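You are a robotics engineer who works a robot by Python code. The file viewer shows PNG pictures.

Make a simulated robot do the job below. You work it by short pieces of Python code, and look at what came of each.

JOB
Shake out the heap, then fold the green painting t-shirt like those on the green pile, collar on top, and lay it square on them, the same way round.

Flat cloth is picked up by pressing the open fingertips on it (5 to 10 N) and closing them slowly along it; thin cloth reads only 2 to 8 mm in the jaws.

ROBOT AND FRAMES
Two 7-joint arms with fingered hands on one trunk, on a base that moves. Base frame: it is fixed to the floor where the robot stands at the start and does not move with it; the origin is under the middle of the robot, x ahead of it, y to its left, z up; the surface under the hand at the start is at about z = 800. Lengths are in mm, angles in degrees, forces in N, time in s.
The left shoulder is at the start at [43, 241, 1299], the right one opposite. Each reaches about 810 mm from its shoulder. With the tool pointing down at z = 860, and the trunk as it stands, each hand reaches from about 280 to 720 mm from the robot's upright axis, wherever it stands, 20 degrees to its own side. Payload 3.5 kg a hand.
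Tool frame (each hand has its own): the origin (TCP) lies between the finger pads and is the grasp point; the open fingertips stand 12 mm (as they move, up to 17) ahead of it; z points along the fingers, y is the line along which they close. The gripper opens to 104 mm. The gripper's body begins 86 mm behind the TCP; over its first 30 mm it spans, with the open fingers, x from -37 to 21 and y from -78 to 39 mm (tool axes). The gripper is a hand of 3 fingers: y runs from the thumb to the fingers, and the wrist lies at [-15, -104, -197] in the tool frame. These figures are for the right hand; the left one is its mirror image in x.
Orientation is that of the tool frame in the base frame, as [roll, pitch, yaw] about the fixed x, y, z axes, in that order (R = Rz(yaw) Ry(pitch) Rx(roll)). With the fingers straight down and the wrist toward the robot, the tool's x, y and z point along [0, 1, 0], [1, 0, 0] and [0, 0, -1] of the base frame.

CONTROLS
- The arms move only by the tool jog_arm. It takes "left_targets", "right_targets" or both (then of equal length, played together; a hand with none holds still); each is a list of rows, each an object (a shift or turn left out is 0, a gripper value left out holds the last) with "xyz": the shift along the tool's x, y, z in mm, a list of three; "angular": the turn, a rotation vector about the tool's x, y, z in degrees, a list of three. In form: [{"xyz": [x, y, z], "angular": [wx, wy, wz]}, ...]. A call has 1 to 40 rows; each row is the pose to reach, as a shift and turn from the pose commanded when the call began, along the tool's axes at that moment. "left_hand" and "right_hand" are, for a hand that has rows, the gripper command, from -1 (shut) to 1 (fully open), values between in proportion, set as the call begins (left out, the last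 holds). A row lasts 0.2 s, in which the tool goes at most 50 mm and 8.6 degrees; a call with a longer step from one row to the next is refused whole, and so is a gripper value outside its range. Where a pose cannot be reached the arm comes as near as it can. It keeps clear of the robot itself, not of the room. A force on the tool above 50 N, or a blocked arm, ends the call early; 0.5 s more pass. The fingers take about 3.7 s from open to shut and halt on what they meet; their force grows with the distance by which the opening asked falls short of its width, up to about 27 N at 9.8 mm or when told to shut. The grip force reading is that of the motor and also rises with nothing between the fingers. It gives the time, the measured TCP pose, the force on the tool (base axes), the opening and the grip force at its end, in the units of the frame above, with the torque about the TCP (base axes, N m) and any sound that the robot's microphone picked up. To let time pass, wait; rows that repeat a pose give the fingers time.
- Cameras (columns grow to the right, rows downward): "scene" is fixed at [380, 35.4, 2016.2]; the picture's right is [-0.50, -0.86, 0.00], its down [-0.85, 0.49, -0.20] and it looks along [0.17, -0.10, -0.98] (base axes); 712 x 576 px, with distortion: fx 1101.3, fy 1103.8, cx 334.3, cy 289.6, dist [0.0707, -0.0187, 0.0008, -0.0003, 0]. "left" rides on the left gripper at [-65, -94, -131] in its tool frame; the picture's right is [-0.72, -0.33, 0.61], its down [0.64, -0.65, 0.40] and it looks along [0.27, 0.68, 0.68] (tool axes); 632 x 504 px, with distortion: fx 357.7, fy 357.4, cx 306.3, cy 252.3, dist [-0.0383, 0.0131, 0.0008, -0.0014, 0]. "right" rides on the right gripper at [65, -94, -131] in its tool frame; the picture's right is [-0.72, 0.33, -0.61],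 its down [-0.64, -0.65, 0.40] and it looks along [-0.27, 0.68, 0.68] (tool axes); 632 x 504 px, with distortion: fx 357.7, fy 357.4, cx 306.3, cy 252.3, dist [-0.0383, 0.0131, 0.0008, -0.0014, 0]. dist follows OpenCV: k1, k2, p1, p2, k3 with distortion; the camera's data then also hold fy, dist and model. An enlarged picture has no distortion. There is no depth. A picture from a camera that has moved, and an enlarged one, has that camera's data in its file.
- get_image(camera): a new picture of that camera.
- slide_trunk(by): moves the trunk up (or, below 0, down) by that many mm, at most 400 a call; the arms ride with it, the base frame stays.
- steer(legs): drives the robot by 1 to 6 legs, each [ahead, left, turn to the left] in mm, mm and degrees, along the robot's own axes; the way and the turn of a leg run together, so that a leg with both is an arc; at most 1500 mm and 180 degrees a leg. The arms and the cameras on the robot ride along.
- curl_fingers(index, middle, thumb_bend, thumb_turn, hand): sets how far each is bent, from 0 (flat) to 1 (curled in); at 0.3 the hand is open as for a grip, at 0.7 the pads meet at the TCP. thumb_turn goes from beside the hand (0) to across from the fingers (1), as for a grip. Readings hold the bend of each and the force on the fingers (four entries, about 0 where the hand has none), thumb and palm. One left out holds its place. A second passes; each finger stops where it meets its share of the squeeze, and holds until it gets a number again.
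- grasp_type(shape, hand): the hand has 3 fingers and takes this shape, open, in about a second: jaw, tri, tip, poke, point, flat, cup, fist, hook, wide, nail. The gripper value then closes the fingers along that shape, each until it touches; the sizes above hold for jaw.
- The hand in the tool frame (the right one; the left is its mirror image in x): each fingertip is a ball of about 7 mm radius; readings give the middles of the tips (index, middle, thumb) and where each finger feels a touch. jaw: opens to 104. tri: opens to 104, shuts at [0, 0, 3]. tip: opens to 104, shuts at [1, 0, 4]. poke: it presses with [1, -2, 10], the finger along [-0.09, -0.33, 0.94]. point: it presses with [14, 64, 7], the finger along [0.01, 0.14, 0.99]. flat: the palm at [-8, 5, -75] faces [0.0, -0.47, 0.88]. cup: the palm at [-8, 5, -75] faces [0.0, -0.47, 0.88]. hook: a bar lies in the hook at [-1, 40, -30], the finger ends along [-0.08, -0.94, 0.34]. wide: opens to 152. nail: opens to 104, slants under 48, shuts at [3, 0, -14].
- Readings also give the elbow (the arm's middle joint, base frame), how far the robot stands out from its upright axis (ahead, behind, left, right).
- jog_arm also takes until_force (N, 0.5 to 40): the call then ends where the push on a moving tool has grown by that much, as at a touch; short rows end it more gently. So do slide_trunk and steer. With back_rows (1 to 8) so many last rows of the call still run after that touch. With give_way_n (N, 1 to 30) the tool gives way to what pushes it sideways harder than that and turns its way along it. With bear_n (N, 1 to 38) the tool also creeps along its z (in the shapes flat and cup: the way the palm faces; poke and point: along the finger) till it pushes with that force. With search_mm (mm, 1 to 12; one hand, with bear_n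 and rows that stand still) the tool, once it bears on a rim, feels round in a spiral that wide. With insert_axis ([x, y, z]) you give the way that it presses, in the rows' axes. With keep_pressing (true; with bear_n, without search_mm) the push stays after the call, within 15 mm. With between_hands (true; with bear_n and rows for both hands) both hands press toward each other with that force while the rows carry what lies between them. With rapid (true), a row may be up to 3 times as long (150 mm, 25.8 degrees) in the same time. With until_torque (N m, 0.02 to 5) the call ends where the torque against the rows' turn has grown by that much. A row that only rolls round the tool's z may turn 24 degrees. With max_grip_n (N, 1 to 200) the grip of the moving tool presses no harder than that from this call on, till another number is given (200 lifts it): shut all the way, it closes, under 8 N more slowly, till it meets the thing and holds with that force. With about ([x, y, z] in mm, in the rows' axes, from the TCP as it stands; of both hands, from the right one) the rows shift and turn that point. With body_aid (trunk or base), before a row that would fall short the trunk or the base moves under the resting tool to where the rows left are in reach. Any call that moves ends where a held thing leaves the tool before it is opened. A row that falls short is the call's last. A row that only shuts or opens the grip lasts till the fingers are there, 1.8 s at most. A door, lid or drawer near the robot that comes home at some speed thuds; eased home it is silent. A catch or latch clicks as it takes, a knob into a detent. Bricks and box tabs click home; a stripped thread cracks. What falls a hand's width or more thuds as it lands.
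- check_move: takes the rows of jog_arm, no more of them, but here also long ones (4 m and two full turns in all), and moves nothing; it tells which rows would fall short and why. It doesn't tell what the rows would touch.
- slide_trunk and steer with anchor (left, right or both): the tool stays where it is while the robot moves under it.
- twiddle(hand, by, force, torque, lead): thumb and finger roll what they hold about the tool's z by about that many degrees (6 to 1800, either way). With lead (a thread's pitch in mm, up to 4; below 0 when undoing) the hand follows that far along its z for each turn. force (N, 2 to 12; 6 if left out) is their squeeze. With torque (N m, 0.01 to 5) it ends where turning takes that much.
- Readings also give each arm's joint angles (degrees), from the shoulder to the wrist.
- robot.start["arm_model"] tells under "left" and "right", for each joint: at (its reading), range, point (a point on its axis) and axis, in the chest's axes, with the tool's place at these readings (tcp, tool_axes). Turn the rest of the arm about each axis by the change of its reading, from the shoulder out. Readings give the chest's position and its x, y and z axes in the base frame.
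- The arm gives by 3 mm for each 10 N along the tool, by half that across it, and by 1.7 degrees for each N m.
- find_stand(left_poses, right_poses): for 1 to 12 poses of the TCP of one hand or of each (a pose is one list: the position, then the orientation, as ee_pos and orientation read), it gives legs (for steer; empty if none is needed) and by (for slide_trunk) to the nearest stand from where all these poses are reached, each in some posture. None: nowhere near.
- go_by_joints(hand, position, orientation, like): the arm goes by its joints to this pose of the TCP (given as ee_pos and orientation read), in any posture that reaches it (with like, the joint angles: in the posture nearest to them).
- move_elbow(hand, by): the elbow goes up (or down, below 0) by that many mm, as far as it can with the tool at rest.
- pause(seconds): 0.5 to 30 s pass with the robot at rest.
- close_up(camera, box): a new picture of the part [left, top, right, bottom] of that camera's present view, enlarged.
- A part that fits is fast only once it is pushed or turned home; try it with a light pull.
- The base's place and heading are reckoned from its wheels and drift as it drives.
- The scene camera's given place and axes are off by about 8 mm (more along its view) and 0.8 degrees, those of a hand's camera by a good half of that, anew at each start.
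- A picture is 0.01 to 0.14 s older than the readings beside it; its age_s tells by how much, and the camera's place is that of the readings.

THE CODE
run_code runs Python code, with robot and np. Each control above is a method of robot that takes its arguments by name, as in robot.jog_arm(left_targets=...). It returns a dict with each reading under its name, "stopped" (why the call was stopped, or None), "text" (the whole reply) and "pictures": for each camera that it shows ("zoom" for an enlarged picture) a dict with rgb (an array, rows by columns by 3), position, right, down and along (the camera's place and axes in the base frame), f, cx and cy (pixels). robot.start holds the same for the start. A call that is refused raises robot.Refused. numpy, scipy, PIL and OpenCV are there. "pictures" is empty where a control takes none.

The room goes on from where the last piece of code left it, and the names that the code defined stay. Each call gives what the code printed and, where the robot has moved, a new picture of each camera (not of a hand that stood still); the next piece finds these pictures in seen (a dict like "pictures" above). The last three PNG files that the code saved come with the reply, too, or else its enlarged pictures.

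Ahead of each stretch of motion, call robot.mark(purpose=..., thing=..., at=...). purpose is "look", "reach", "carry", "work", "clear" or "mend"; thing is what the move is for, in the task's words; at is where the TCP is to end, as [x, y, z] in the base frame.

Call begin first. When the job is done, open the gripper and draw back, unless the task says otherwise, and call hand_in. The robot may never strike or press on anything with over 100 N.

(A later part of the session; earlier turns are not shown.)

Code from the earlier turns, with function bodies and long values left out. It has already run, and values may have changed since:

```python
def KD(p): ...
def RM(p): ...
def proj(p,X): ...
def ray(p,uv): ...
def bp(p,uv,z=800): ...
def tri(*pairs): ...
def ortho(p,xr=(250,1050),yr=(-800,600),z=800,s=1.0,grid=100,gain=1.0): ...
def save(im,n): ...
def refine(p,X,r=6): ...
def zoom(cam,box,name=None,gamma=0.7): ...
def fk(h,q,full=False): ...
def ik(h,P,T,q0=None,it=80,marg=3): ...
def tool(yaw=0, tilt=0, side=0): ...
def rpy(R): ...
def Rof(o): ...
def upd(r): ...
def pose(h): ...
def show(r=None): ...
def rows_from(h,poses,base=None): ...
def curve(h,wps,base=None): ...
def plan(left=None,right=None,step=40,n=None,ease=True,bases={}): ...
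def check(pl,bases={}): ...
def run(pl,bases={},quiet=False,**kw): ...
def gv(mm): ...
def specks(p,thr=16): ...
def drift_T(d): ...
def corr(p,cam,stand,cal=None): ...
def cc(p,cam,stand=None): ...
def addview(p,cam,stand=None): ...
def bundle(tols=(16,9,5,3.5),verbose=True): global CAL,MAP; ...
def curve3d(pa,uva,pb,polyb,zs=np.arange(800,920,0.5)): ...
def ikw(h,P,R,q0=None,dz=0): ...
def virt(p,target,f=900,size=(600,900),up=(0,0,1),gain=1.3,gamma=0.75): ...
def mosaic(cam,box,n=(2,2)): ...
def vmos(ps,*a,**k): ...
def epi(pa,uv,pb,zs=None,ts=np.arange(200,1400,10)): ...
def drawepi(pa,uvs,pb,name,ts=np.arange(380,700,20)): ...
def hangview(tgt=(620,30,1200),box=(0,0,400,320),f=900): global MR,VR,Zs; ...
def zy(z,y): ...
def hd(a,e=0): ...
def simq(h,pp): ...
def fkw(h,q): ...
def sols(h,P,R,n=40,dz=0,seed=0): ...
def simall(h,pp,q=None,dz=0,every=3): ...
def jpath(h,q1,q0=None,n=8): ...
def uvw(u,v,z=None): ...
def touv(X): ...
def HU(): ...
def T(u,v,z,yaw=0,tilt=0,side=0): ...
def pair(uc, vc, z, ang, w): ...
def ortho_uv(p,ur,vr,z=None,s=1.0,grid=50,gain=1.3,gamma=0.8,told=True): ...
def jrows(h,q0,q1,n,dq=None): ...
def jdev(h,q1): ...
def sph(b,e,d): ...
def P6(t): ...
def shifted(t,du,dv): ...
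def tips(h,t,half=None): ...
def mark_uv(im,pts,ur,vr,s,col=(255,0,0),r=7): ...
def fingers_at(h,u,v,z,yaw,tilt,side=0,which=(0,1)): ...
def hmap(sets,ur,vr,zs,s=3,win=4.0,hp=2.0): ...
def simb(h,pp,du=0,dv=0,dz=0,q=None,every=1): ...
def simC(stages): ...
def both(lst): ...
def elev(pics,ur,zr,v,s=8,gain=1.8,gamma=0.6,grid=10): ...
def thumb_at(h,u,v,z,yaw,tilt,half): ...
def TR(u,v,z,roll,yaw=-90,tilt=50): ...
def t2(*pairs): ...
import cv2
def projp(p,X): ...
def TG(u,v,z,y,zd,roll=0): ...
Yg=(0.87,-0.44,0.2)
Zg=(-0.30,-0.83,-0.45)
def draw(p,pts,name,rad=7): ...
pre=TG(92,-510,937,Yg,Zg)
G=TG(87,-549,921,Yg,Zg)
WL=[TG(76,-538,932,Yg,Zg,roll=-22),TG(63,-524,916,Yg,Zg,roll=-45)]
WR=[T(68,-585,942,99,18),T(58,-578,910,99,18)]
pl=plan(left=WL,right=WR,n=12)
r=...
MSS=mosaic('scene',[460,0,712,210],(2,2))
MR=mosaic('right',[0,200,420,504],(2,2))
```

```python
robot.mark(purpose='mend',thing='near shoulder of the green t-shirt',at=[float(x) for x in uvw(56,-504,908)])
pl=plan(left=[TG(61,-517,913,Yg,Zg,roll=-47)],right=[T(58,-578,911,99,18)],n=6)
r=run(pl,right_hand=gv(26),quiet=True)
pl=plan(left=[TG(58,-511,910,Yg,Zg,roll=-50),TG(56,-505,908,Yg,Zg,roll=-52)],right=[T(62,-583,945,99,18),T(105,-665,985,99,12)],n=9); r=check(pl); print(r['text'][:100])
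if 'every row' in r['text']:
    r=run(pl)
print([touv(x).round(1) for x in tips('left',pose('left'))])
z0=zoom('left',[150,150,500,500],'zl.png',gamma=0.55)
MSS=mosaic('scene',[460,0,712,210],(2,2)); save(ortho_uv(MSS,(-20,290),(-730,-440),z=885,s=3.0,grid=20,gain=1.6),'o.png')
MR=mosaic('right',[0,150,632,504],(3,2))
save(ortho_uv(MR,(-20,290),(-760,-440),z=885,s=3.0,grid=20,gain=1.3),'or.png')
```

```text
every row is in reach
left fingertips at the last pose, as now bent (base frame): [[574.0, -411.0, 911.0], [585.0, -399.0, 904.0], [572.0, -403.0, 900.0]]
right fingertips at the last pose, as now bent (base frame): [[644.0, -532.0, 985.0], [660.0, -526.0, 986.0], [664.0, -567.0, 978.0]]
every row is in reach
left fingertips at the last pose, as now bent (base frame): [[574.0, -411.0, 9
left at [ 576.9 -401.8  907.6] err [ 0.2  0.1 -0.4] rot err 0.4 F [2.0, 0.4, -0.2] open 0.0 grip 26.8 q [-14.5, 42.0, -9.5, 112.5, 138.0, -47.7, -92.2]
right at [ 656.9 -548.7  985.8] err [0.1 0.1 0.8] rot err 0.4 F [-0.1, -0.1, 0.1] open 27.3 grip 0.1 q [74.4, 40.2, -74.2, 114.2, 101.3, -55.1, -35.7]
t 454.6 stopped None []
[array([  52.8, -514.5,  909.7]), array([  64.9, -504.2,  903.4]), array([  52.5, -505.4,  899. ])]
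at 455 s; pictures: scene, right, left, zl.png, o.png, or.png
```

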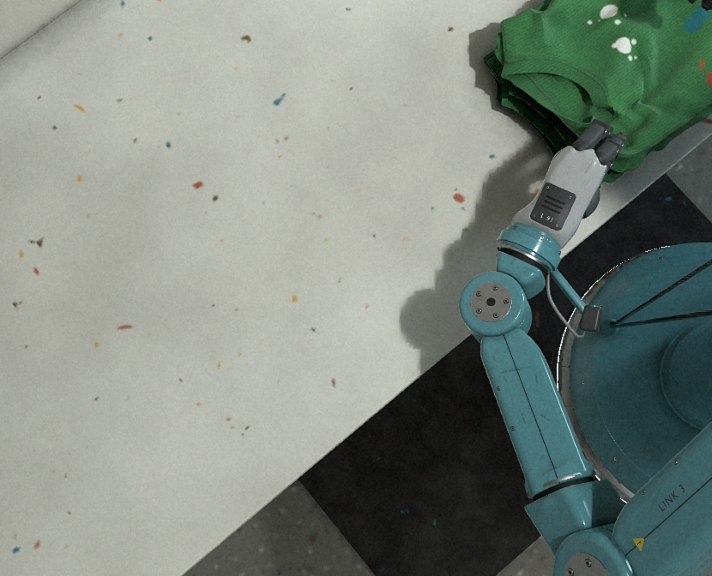

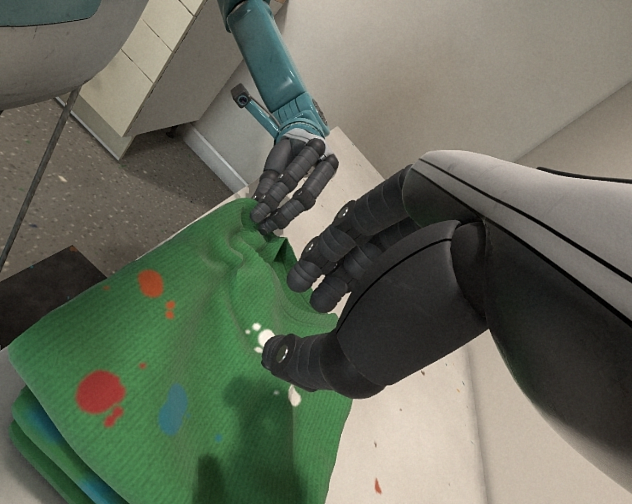

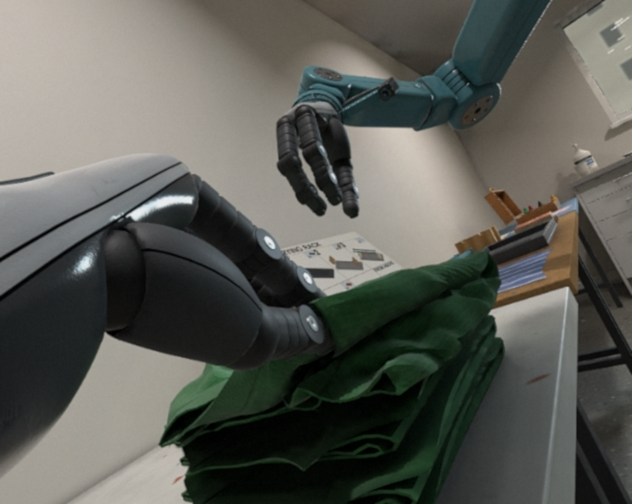

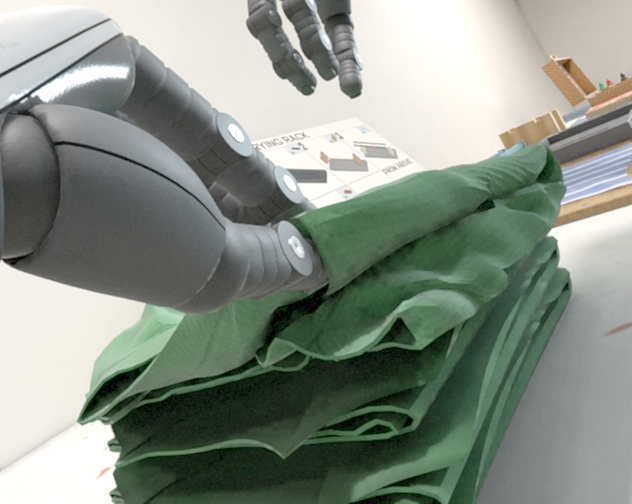

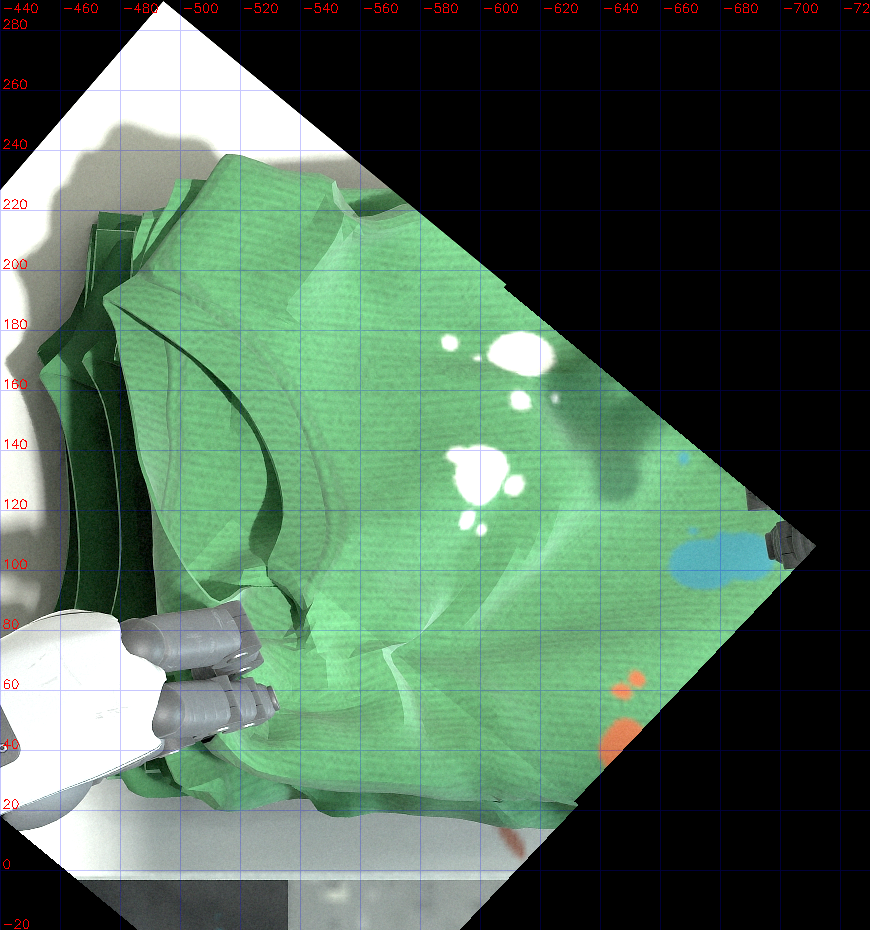

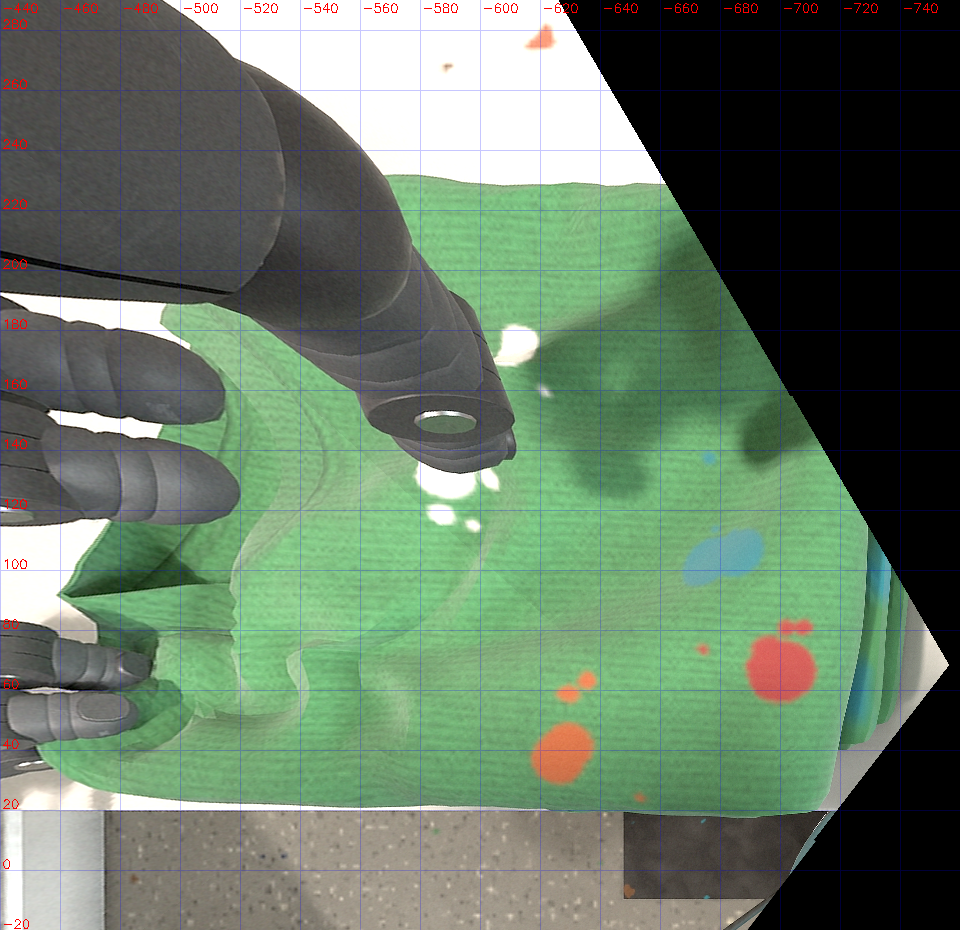

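```python
pl=plan(left=[TG(55,-494,905,Yg,Zg,roll=-52)],n=4); r=check(pl); print(r['text'][:100])
if 'every row' in r['text']:
    r=run(pl)
print([touv(x).round(1) for x in tips('left',pose('left'))])
z0=zoom('left',[150,150,500,500],'zl.png',gamma=0.55)
MSS=mosaic('scene',[460,0,712,210],(2,2)); save(ortho_uv(MSS,(-20,290),(-730,-440),z=885,s=3.0,grid=20,gain=1.6),'o.png')
z2=zoom('right',[150,150,350,330],'zr.png')
```

```text
every row is in reach
left fingertips at the last pose, as now bent (base frame): [[571.0, -401.0, 908.0], [582.0, -389.0, 901.0], [569.0, -393.0, 897.0]]
every row is in reach
left fingertips at the last pose, as now bent (base frame): [[571.0, -401.0, 9
left at [ 572.9 -391.3  904.8] err [-0.6  0.  -0.2] rot err 0.3 F [1.7, 0.2, -0.6] open 0.0 grip 27.4 q [-15.1, 42.3, -8.0, 111.0, 139.0, -50.4, -92.9]
t 455.7 stopped None []
[array([  50.9, -503.3,  906.9]), array([  63.1, -493.2,  900.6]), array([  50.7, -494.3,  896.2])]
at 456 s; pictures: scene, left, zl.png, o.png, zr.png
```

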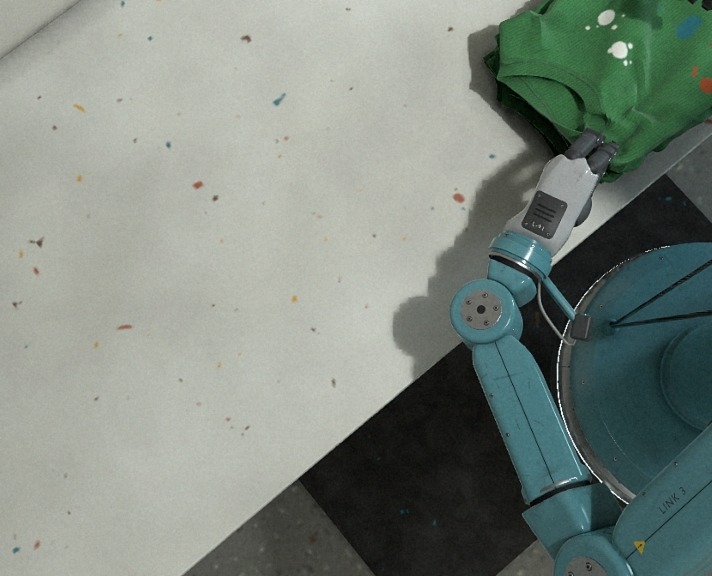

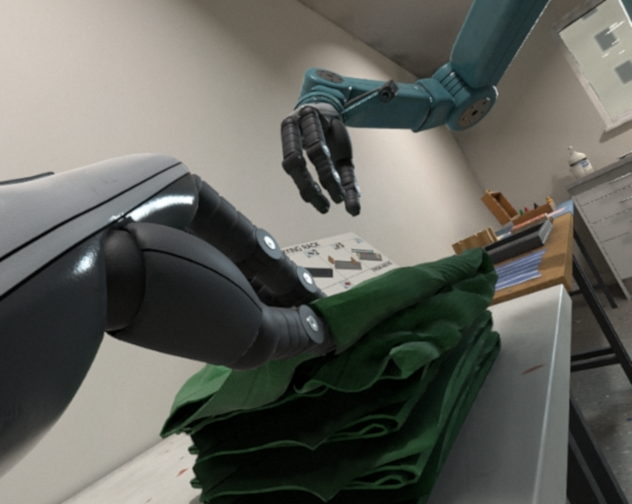

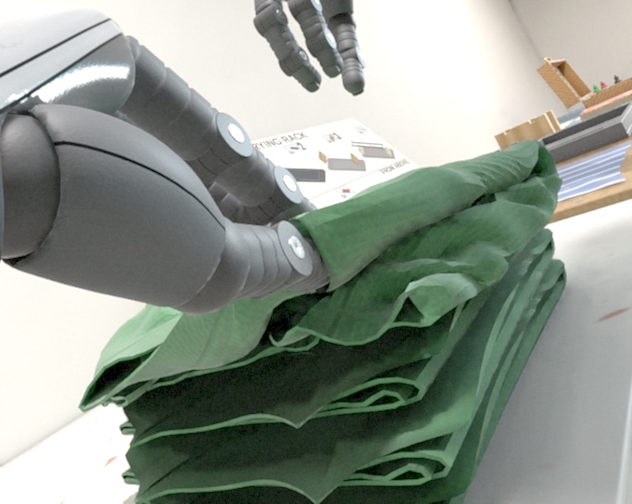

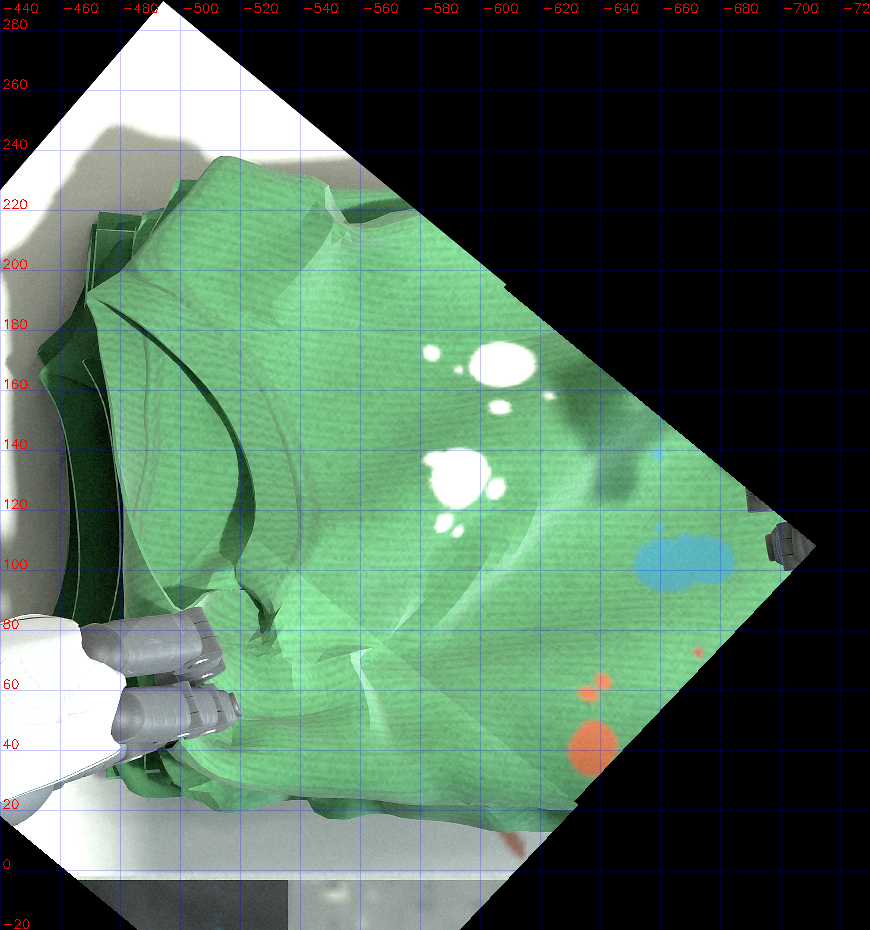

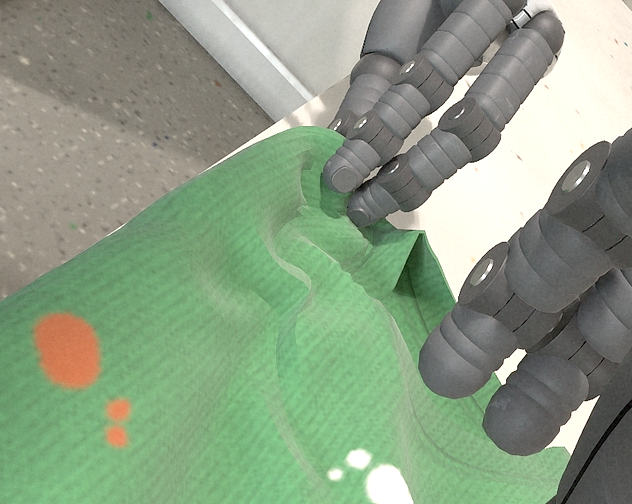

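```python
robot.mark(purpose='clear',thing='green t-shirt',at=[float(x) for x in uvw(75,-420,945)])
pl=plan(left=[TG(58,-495,910,Yg,Zg,roll=-52)],n=5)
r=run(pl,left_hand=gv(16),quiet=True)
print([touv(x).round(1) for x in tips('left',pose('left'))])
pl=plan(left=[TG(59,-474,912,Yg,Zg,roll=-50),TG(65,-450,922,Yg,Zg,roll=-40),TG(85,-425,945,Yg,Zg,roll=-15)],n=10); r=check(pl); print(r['text'][:100])
if 'every row' in r['text']:
    r=run(pl)
print([touv(x).round(1) for x in tips('left',pose('left'))])
z0=zoom('left',[150,150,500,500],'zl.png',gamma=0.55)
MSS=mosaic('scene',[460,0,712,210],(2,2)); save(ortho_uv(MSS,(-20,290),(-730,-440),z=885,s=3.0,grid=20,gain=1.6),'o.png')
MR=mosaic('right',[0,150,632,504],(3,2))
save(ortho_uv(MR,(-20,290),(-760,-440),z=885,s=3.0,grid=20,gain=1.3),'or.png')
```

```text
[array([  58.5, -506.1,  921.5]), array([  74.6, -501.4,  917.5]), array([  52.3, -490.5,  895.6])]
every row is in reach
left fingertips at the last pose, as now bent (base frame): [[599.0, -328.0, 954.0], [607.0, -321.0, 942.0], [575.0, -316.0, 937.0]]
every row is in reach
left fingertips at the last pose, as now bent (base frame): [[599.0, -328.0, 9
left at [ 589.7 -317.6  945.5] err [0.7 0.1 0.5] rot err 0.0 F [1.7, 0.2, -0.2] open 17.8 grip 0.1 q [-7.8, 60.7, -6.9, 108.5, 141.9, -49.5, -47.3]
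t 459.6 stopped None []
[array([  93.1, -436.1,  954.8]), array([ 103.6, -431.4,  941.9]), array([  72.7, -420.5,  937.7])]
at 460 s; pictures: scene, left, zl.png, o.png, or.png
```

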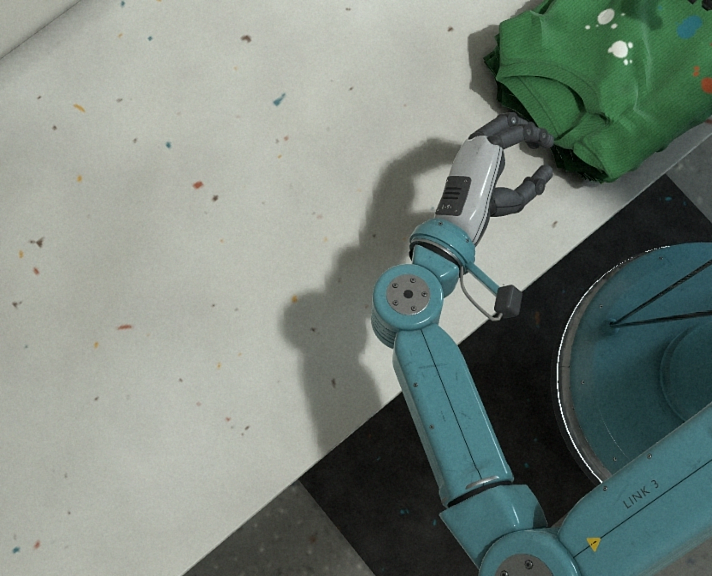

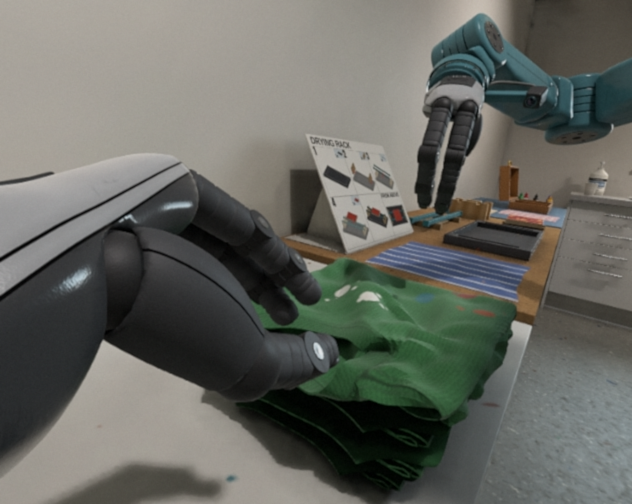

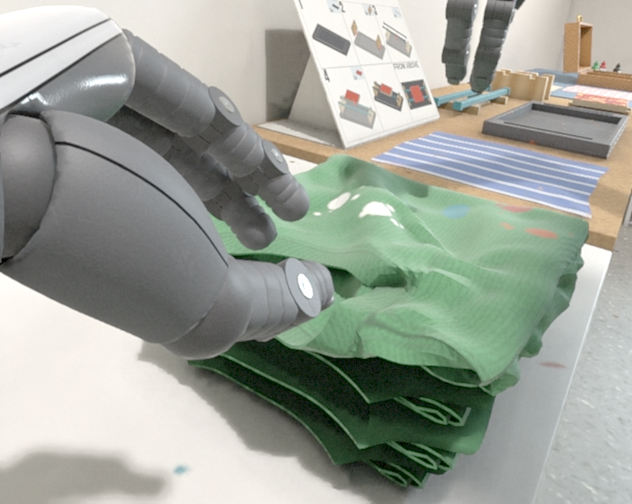

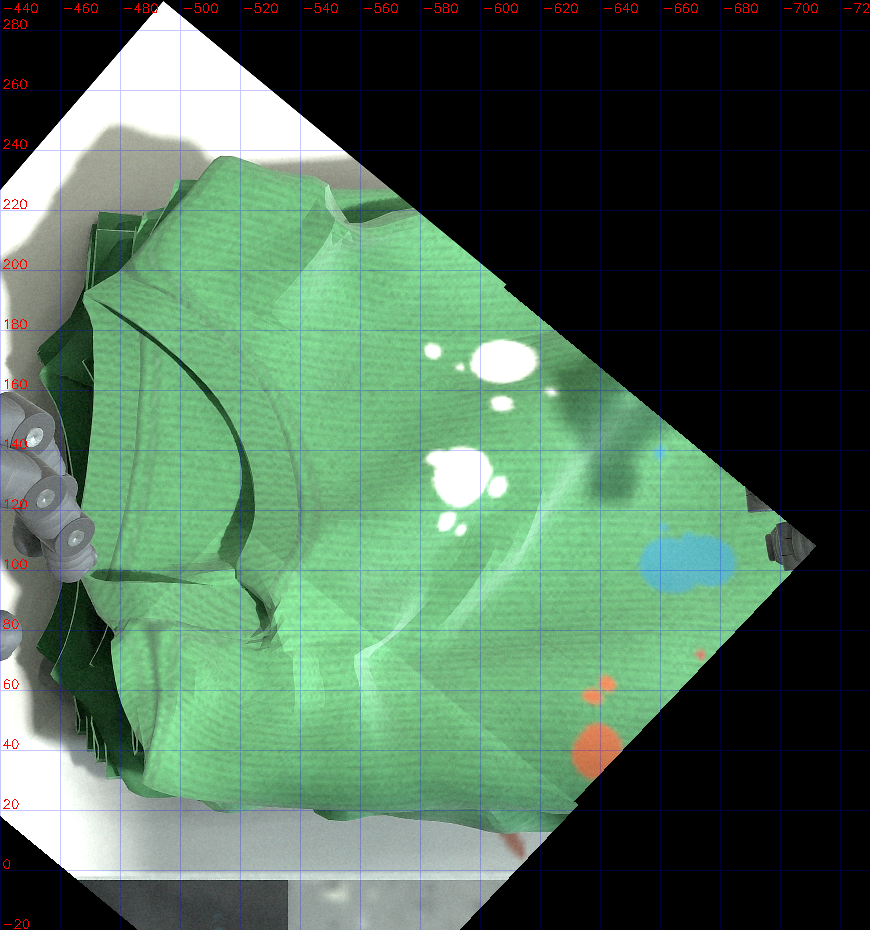

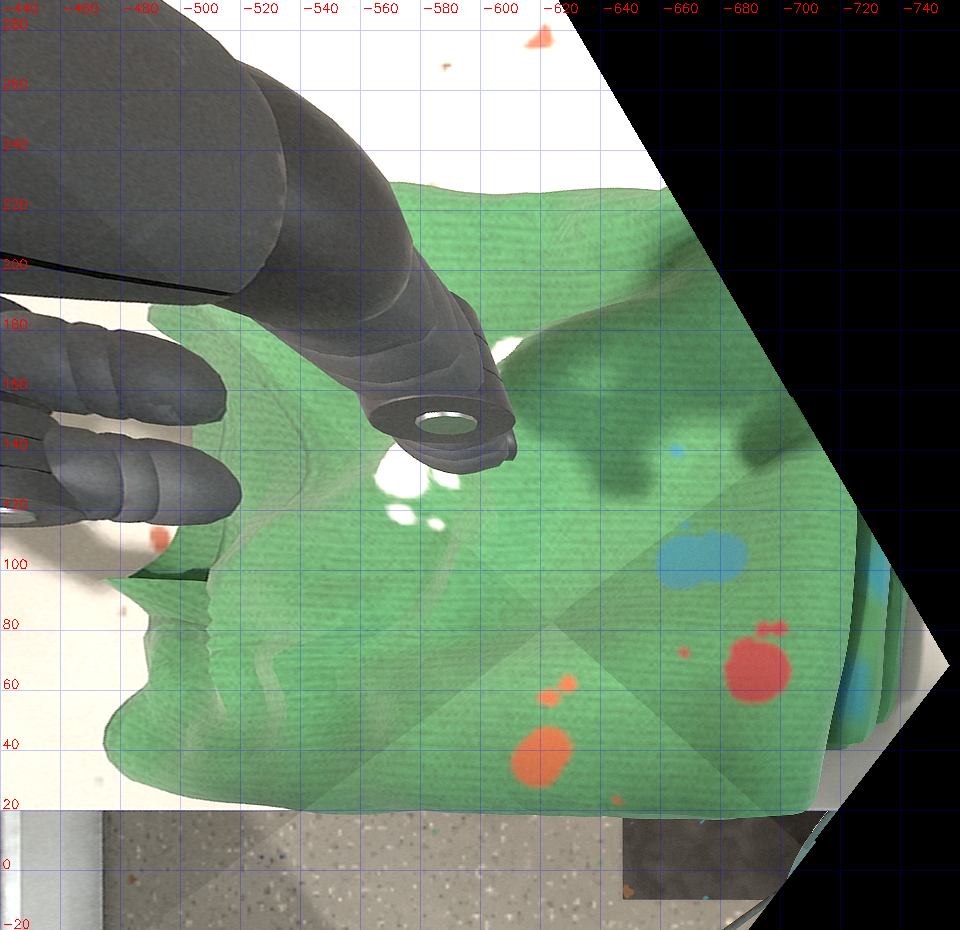

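```python
z2=zoom('right',[0,250,260,504],'zr.png')
z0=zoom('left',[330,250,530,500],'zl.png',gamma=0.5)
```

```text
at 460 s; pictures: zr.png, zl.png
```

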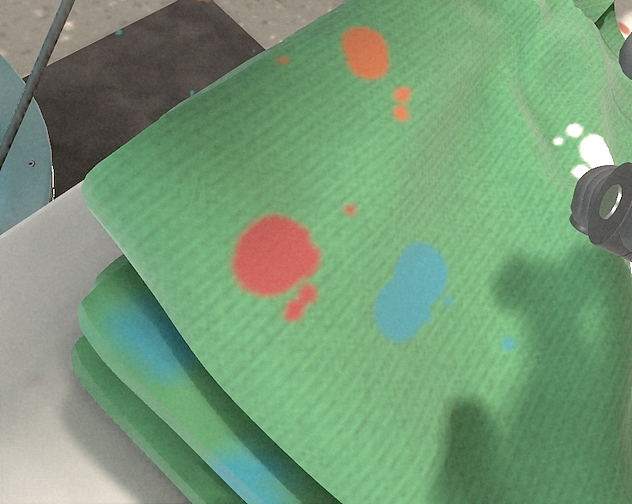

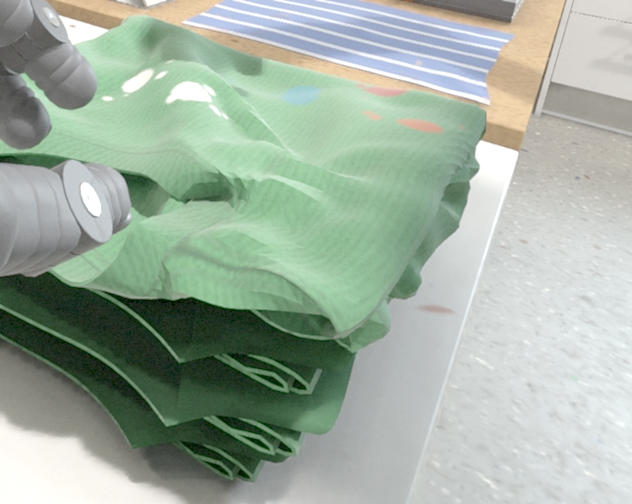

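```python
L_=cc(z0,'left'); R_=cc(z2,'right')
z1=zoom('scene',[580,0,712,107],'zs.png'); S_=cc(z1,'scene')
print('red',t2((L_,(385,91)),(R_,(275,255))))
print('blue',t2((L_,(300,96)),(R_,(412,292))))
print('orange',t2((L_,(420,126)),(R_,(366,53))))
print('orange small',t2((L_,(375,117)),(R_,(402,104))))
print('white small',t2((L_,(213,108)),(R_,(574,131))))
print('corner',t2((L_,(486,113)),(R_,(88,180))))
for z in (860,850,840,830,820,810):
    print(z,[touv(bp(R_,q,z)).round(0).reshape(-1)[:2] for q in [(120,257),(80,315),(240,500),(72,360),(195,500),(85,335)]])
print(touv(L_['position']),touv(R_['position']))
```

```text
red (array([  66.6, -694.4,  889.4]), [0.2, 0.2])
blue (array([ 104.5, -672. ,  881. ]), [0.2, 0.2])
orange (array([  39.4, -632.2,  898.7]), [0.3, 0.3])
orange small (array([  59.2, -634.9,  895.7]), [0.9, 0.9])
white small (array([ 116.6, -585.2,  895.7]), [0.6, 0.6])
corner (array([  20.5, -709. ,  887.6]), [0.6, 0.6])
860 [array([  38., -707.]), array([  43., -722.]), array([ 105., -730.]), array([  50., -730.]), array([  96., -736.]), array([  48., -724.])]
850 [array([  37., -703.]), array([  42., -719.]), array([ 107., -728.]), array([  50., -727.]), array([  98., -733.]), array([  47., -721.])]
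840 [array([  36., -699.]), array([  42., -716.]), array([ 109., -725.]), array([  49., -724.]), array([  99., -731.]), array([  47., -718.])]
830 [array([  35., -696.]), array([  41., -713.]), array([ 111., -722.]), array([  49., -721.]), array([ 101., -728.]), array([  46., -715.])]
820 [array([  34., -692.]), array([  40., -710.]), array([ 113., -720.]), array([  48., -719.]), array([ 102., -726.]), array([  45., -713.])]
810 [array([  33., -688.]), array([  39., -707.]), array([ 115., -717.]), array([  48., -716.]), array([ 104., -723.]), array([  45., -710.])]
[-8.91821083e-01 -3.01079223e+02  1.02109688e+03] [  60.86031895 -792.81552211 1092.97525326]
at 460 s; pictures: zs.png
```

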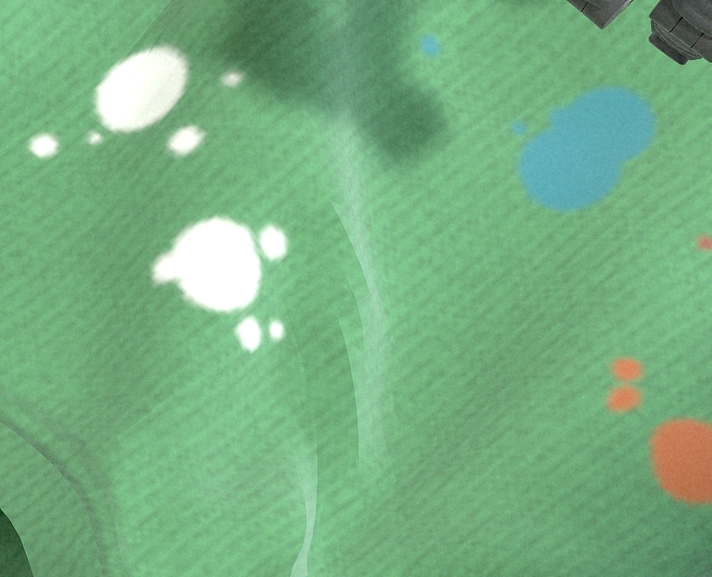

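```python
from matplotlib.path import Path as MP
```

```text
Traceback (most recent call last):
  File "code217", line 1, in <module>
    from matplotlib.path import Path as MP
ModuleNotFoundError: No module named 'matplotlib'
at 460 s; pictures: none, as the robot has not moved
```

```python
poly=np.array([(255,345),(285,265),(410,145),(640,165),(640,510),(555,475),(480,330),(350,405),(275,385)],np.float32)
cR=np.array([[-0.72,0.33,-0.61],[-0.64,-0.65,0.40],[-0.27,0.68,0.68]])
def vis(t,pts):
    o=t[0]+t[1]@np.array([65,-94,-131]); out=[]
    for p in pts:
        d=cR@(t[1].T@(uvw(*p)-o)); q=(306+357.7*d[0]/d[2],252+357.4*d[1]/d[2])
        m=min(q[0],632-q[0],q[1],504-q[1],-cv2.pointPolygonTest(poly,(float(q[0]),float(q[1])),True))
        out.append(m)
    return np.array(out)
pts=[(20,-712,885),(240,-725,880),(130,-730,880),(240,-725,810),(238,-620,880),(130,-620,890)]
res=[]
for u in (130,170,210,250):
  for v in (-660,-700,-740,-780):
    for z in (1000,1040,1080):
      for yaw in (60,80,99,115):
        for tilt in (-10,0,12):
            t=T(u,v,z,yaw,tilt); m=vis(t,pts).min()
            if m>10: res.append((np.linalg.norm(t[0]-pose('right')[0])+3*abs(yaw-99)+3*abs(tilt-12),u,v,z,yaw,tilt,round(m)))
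res.sort(); print(res[:15])
```

```text
[(np.float64(137.07023807178132), 170, -740, 1080, 99, 12, 11), (np.float64(182.2168673779026), 210, -780, 1080, 99, 12, 13), (np.float64(203.9023288933011), 170, -700, 1080, 115, 0, 14), (np.float64(207.97282602366784), 210, -740, 1080, 115, 12, 22), (np.float64(220.16956748201076), 250, -740, 1040, 115, 12, 11), (np.float64(221.74725208723854), 250, -780, 1000, 99, 0, 14), (np.float64(228.73834051013586), 170, -660, 1080, 115, -10, 20), (np.float64(229.01306084812012), 250, -780, 1040, 99, 0, 18), (np.float64(229.53220734593853), 210, -700, 1080, 115, 0, 16), (np.float64(236.66467599140714), 250, -740, 1080, 115, 12, 26), (np.float64(238.16956748201076), 250, -740, 1040, 99, -10, 13), (np.float64(242.84167675999032), 250, -700, 1040, 115, 0, 19), (np.float64(243.86063037035197), 250, -780, 1080, 99, 0, 29), (np.float64(251.74725208723854), 250, -780, 1000, 99, -10, 15), (np.float64(254.66467599140714), 250, -740, 1080, 99, -10, 18)]
at 460 s; pictures: none, as the robot has not moved
```

```python
tg=T(180,-745,1080,101,8)
robot.mark(purpose='clear',thing='green t-shirt',at=[float(x) for x in tg[0]])
pl=plan(right=[tg],n=7); r=check(pl); print(r['text'][:300])
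if 'every row' in r['text']:
    r=run(pl)
MR=mosaic('right',[0,150,480,504],(3,2))
save(ortho_uv(MR,(-20,290),(-760,-440),z=885,s=3.0,grid=20,gain=1.3),'or.png')
save(ortho_uv(MR,(-20,290),(-760,-440),z=850,s=3.0,grid=20,gain=1.3),'or2.png')
```

```text
every row is in reach
right fingertips at the last pose, as now bent (base frame): [[733.0, -595.0, 1079.0], [749.0, -589.0, 1079.0], [755.0, -630.0, 1074.0]]
every row is in reach
right fingertips at the last pose, as now bent (base frame): [[733.0, -595.0, 1079.0], [749.0, -589.0, 1079.0], [755.0, -630.0, 1074.0]]
right at [ 746.3 -611.8 1080.6] err [0.  0.4 0.6] rot err 0.1 F [-0.1, -0.1, -0.6] open 27.3 grip 0.0 q [86.8, 41.3, -66.7, 95.9, 117.4, -76.6, -48.2]
t 461.3 stopped None []
at 461 s; pictures: scene, right, or.png, or2.png
```

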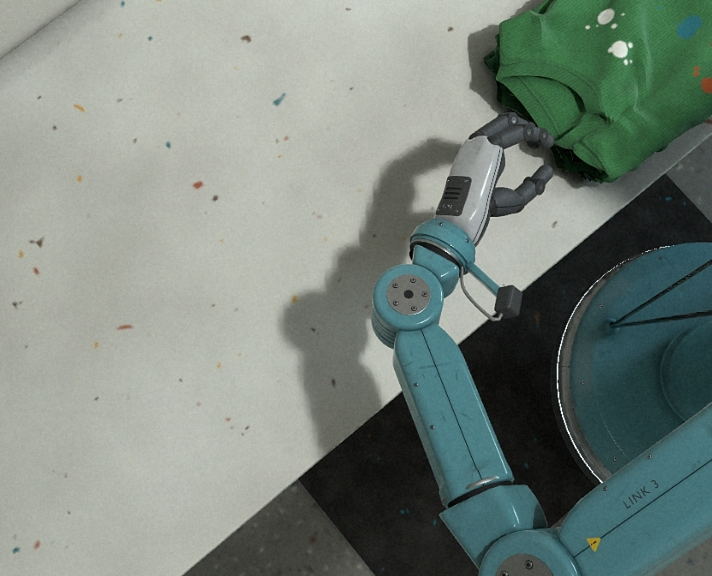

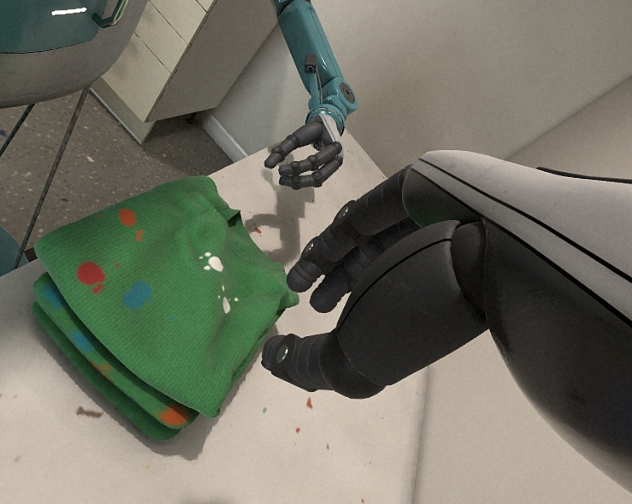

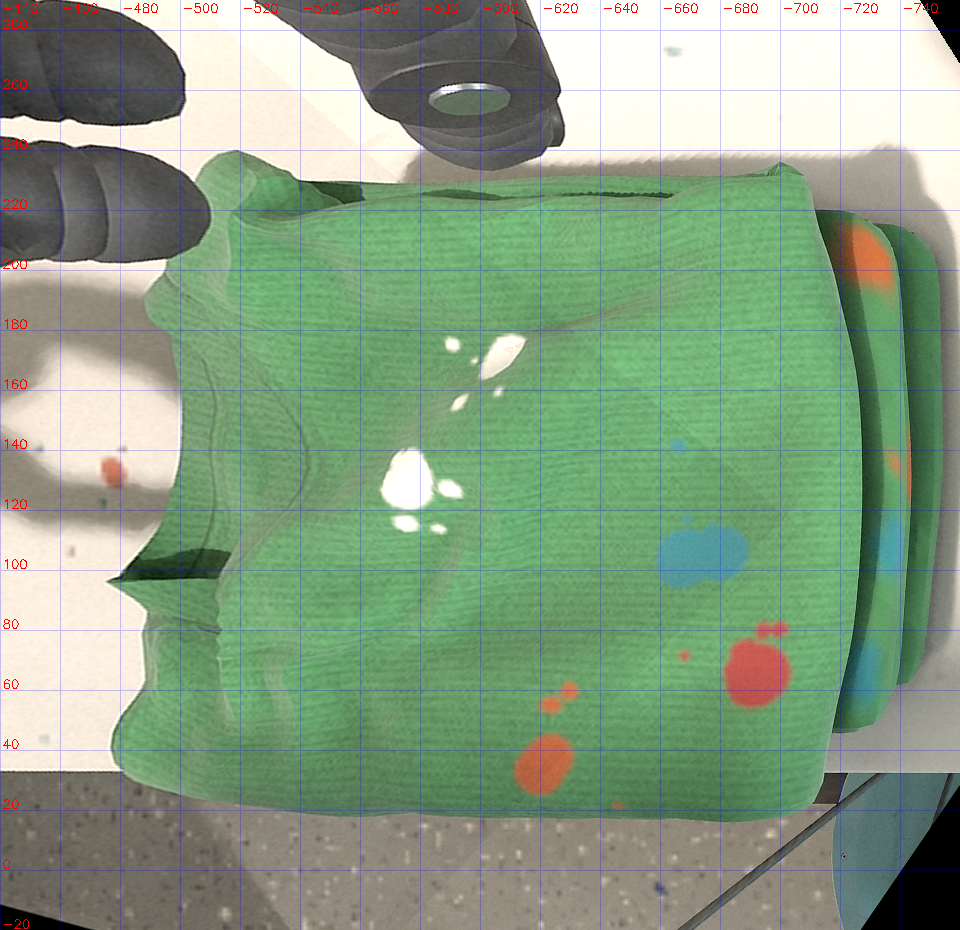

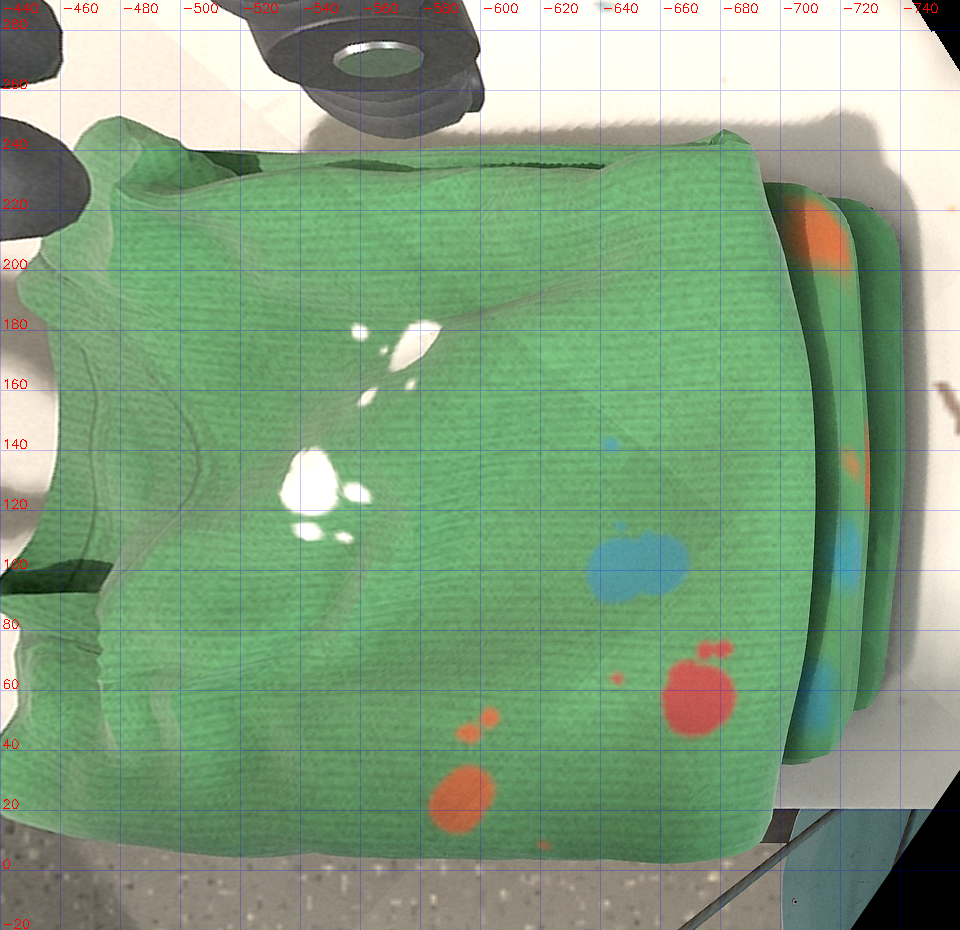

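```python
z2=zoom('right',[130,170,310,340],'zr.png'); R2=cc(z2,'right')
MSS=mosaic('scene',[460,0,712,210],(2,2))
zs_=np.arange(866,916,1.5)
H,C=hmap([MSS,MR],(10,245),(-690,-460),zs_,s=2,win=5.0,hp=3.0)
Hs=H[::20,::20]; Cs=C[::20,::20]
print('     '+' '.join('%4d'%v for v in np.arange(-460,-690,-10)))
for i in range(Hs.shape[0]):
    print('%4d '%(245-10*i)+' '.join(('%4d'%h if c>0.45 else '   .') for h,c in zip(Hs[i],Cs[i])))
```

```text
-460 -470 -480 -490 -500 -510 -520 -530 -540 -550 -560 -570 -580 -590 -600 -610 -620 -630 -640 -650 -660 -670 -680
 245    .    .    .    .    .    .    .    .    .    .    .    .    .    .    .    .    .    .    .    .    .    .    .
 235    .    .    .    .    .    .    .    .    .    .    .    .    .    .    .    .    .    .    .    .    .    .    .
 225    .    .    .    .    .    .    .    .    .    .    .    .    .    .    .    .    .    .    .    .    .    .    .
 215    .    .    .    .    .    .    .    .    .  903  902    .    .    .    .    .    .    .    .    .    .    .    .
 205    .    .    .    .    .    .    .    .    .  903  902    .    .    .    .    .    .    .    .    .    .    .    .
 195    .    .    .    .    .    .    .    .    .    .    .    .    .    .    .    .    .    .    .    .    .    .    .
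 185    .    .    .    .    .    .    .    .    .    .    .    .    .    .    .    .    .    .    .    .    .    .    .
 175    .    .    .    .    .    .    .    .    .    .    .    .    .    .    .    .    .    .    .    .    .    .    .
 165    .    .    .    .    .    .    .    .    .    .    .    .    .    .    .    .    .    .    .    .    .    .    .
 155    .    .    .    .    .    .    .    .    .    .    .    .    .    .    .    .    .    .    .    .    .    .    .
 145    .    .    .  869    .    .  870  870    .    .    .    .    .    .    .    .    .    .    .    .    .    .    .
 135    .    .    .    .    .    .    .    .    .    .    .    .    .    .    .    .    .    .    .    .    .    .    .
 125    .    .    .    .    .    .    .    .    .    .    .    .    .    .    .    .    .    .    .  873  887  870    .
 115    .    .    .    .    .    .    .    .    .    .    .    .    .    .    .    .    .    .  888  875    .  872  872
 105    .    .  878  882    .    .    .    .    .    .    .    .    .    .    .    .    .    .  887    .    .    .    .
  95    .    .  881  882  879    .    .    .    .    .    .    .    .    .    .    .    .    .    .    .    .    .    .
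  85    .    .    .  881    .    .    .    .    .    .    .    .    .    .    .    .    .    .    .    .    .    .    .
  75    .    .    .    .  872    .    .    .    .    .    .    .    .    .    .    .    .    .    .    .    .    .    .
  65    .    .    .    .    .    .    .    .    .    .    .    .    .    .    .    .    .    .    .    .    .    .    .
  55    .    .    .    .    .    .    .    .    .    .    .    .    .    .    .    .    .    .    .    .    .    .    .
  45    .    .    .    .    .    .    .    .    .    .    .    .    .    .    .    .    .    .    .    .    .    .    .
  35    .    .    .    .    .    .    .    .    .    .    .    .    .    .    .    .    .    .    .    .    .    .    .
  25    .    .    .    .    .    .    .    .    .    .    .    .    .  893  897    .    .    .    .    .    .    .    .
  15    .    .    .    .    .    .    .    .    .    .    .    .    .    .    .    .    .    .    .    .    .    .    .
at 461 s; pictures: zr.png
```

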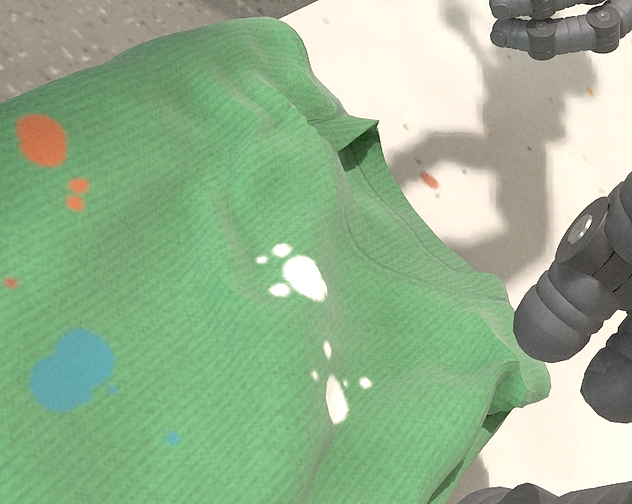

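```python
print('w big',t2((S_,(217,264)),(R2,(304,277))))
print('w r',t2((S_,(273,243)),(R2,(279,290))))
print('w s1',t2((S_,(249,333)),(R2,(281,250))))
print('w mid',t2((S_,(185,140)),(R2,(327,350))))
print('w tiny',t2((S_,(232,78)),(R2,(315,376))))
print('w far',t2((S_,(43,145)),(R2,(365,383))))
print('blue tiny',t2((S_,(429,45)),(R2,(173,438))))
zs2=zoom('scene',[480,0,620,113],'zs.png'); S2=cc(zs2,'scene')
z3=zoom('right',[240,240,320,330],'zr.png'); R3=cc(z3,'right')
save(elev(mosaic('left',[230,240,540,500],(2,2)),(-10,250),(800,930),-560,s=4.5,gain=1.8,gamma=0.6,grid=10),'e.png')
```

```text
w big (array([ 129.7, -587.9,  897.3]), [0.2, 0.2])
w r (array([ 126.7, -600.1,  896. ]), [0.8, 0.8])
w s1 (array([ 115.8, -584.2,  894.2]), [0.7, 0.7])
w mid (array([ 154.7, -602.2,  894.8]), [1.0, 1.0])
w tiny (array([ 158.1, -617. ,  897.8]), [1.0, 1.0])
w far (array([ 175.2, -586.6,  879.9]), [1.0, 1.0])
blue tiny (array([ 141. , -662.5,  879.7]), [0.8, 0.8])
at 461 s; pictures: zs.png, zr.png, e.png
```

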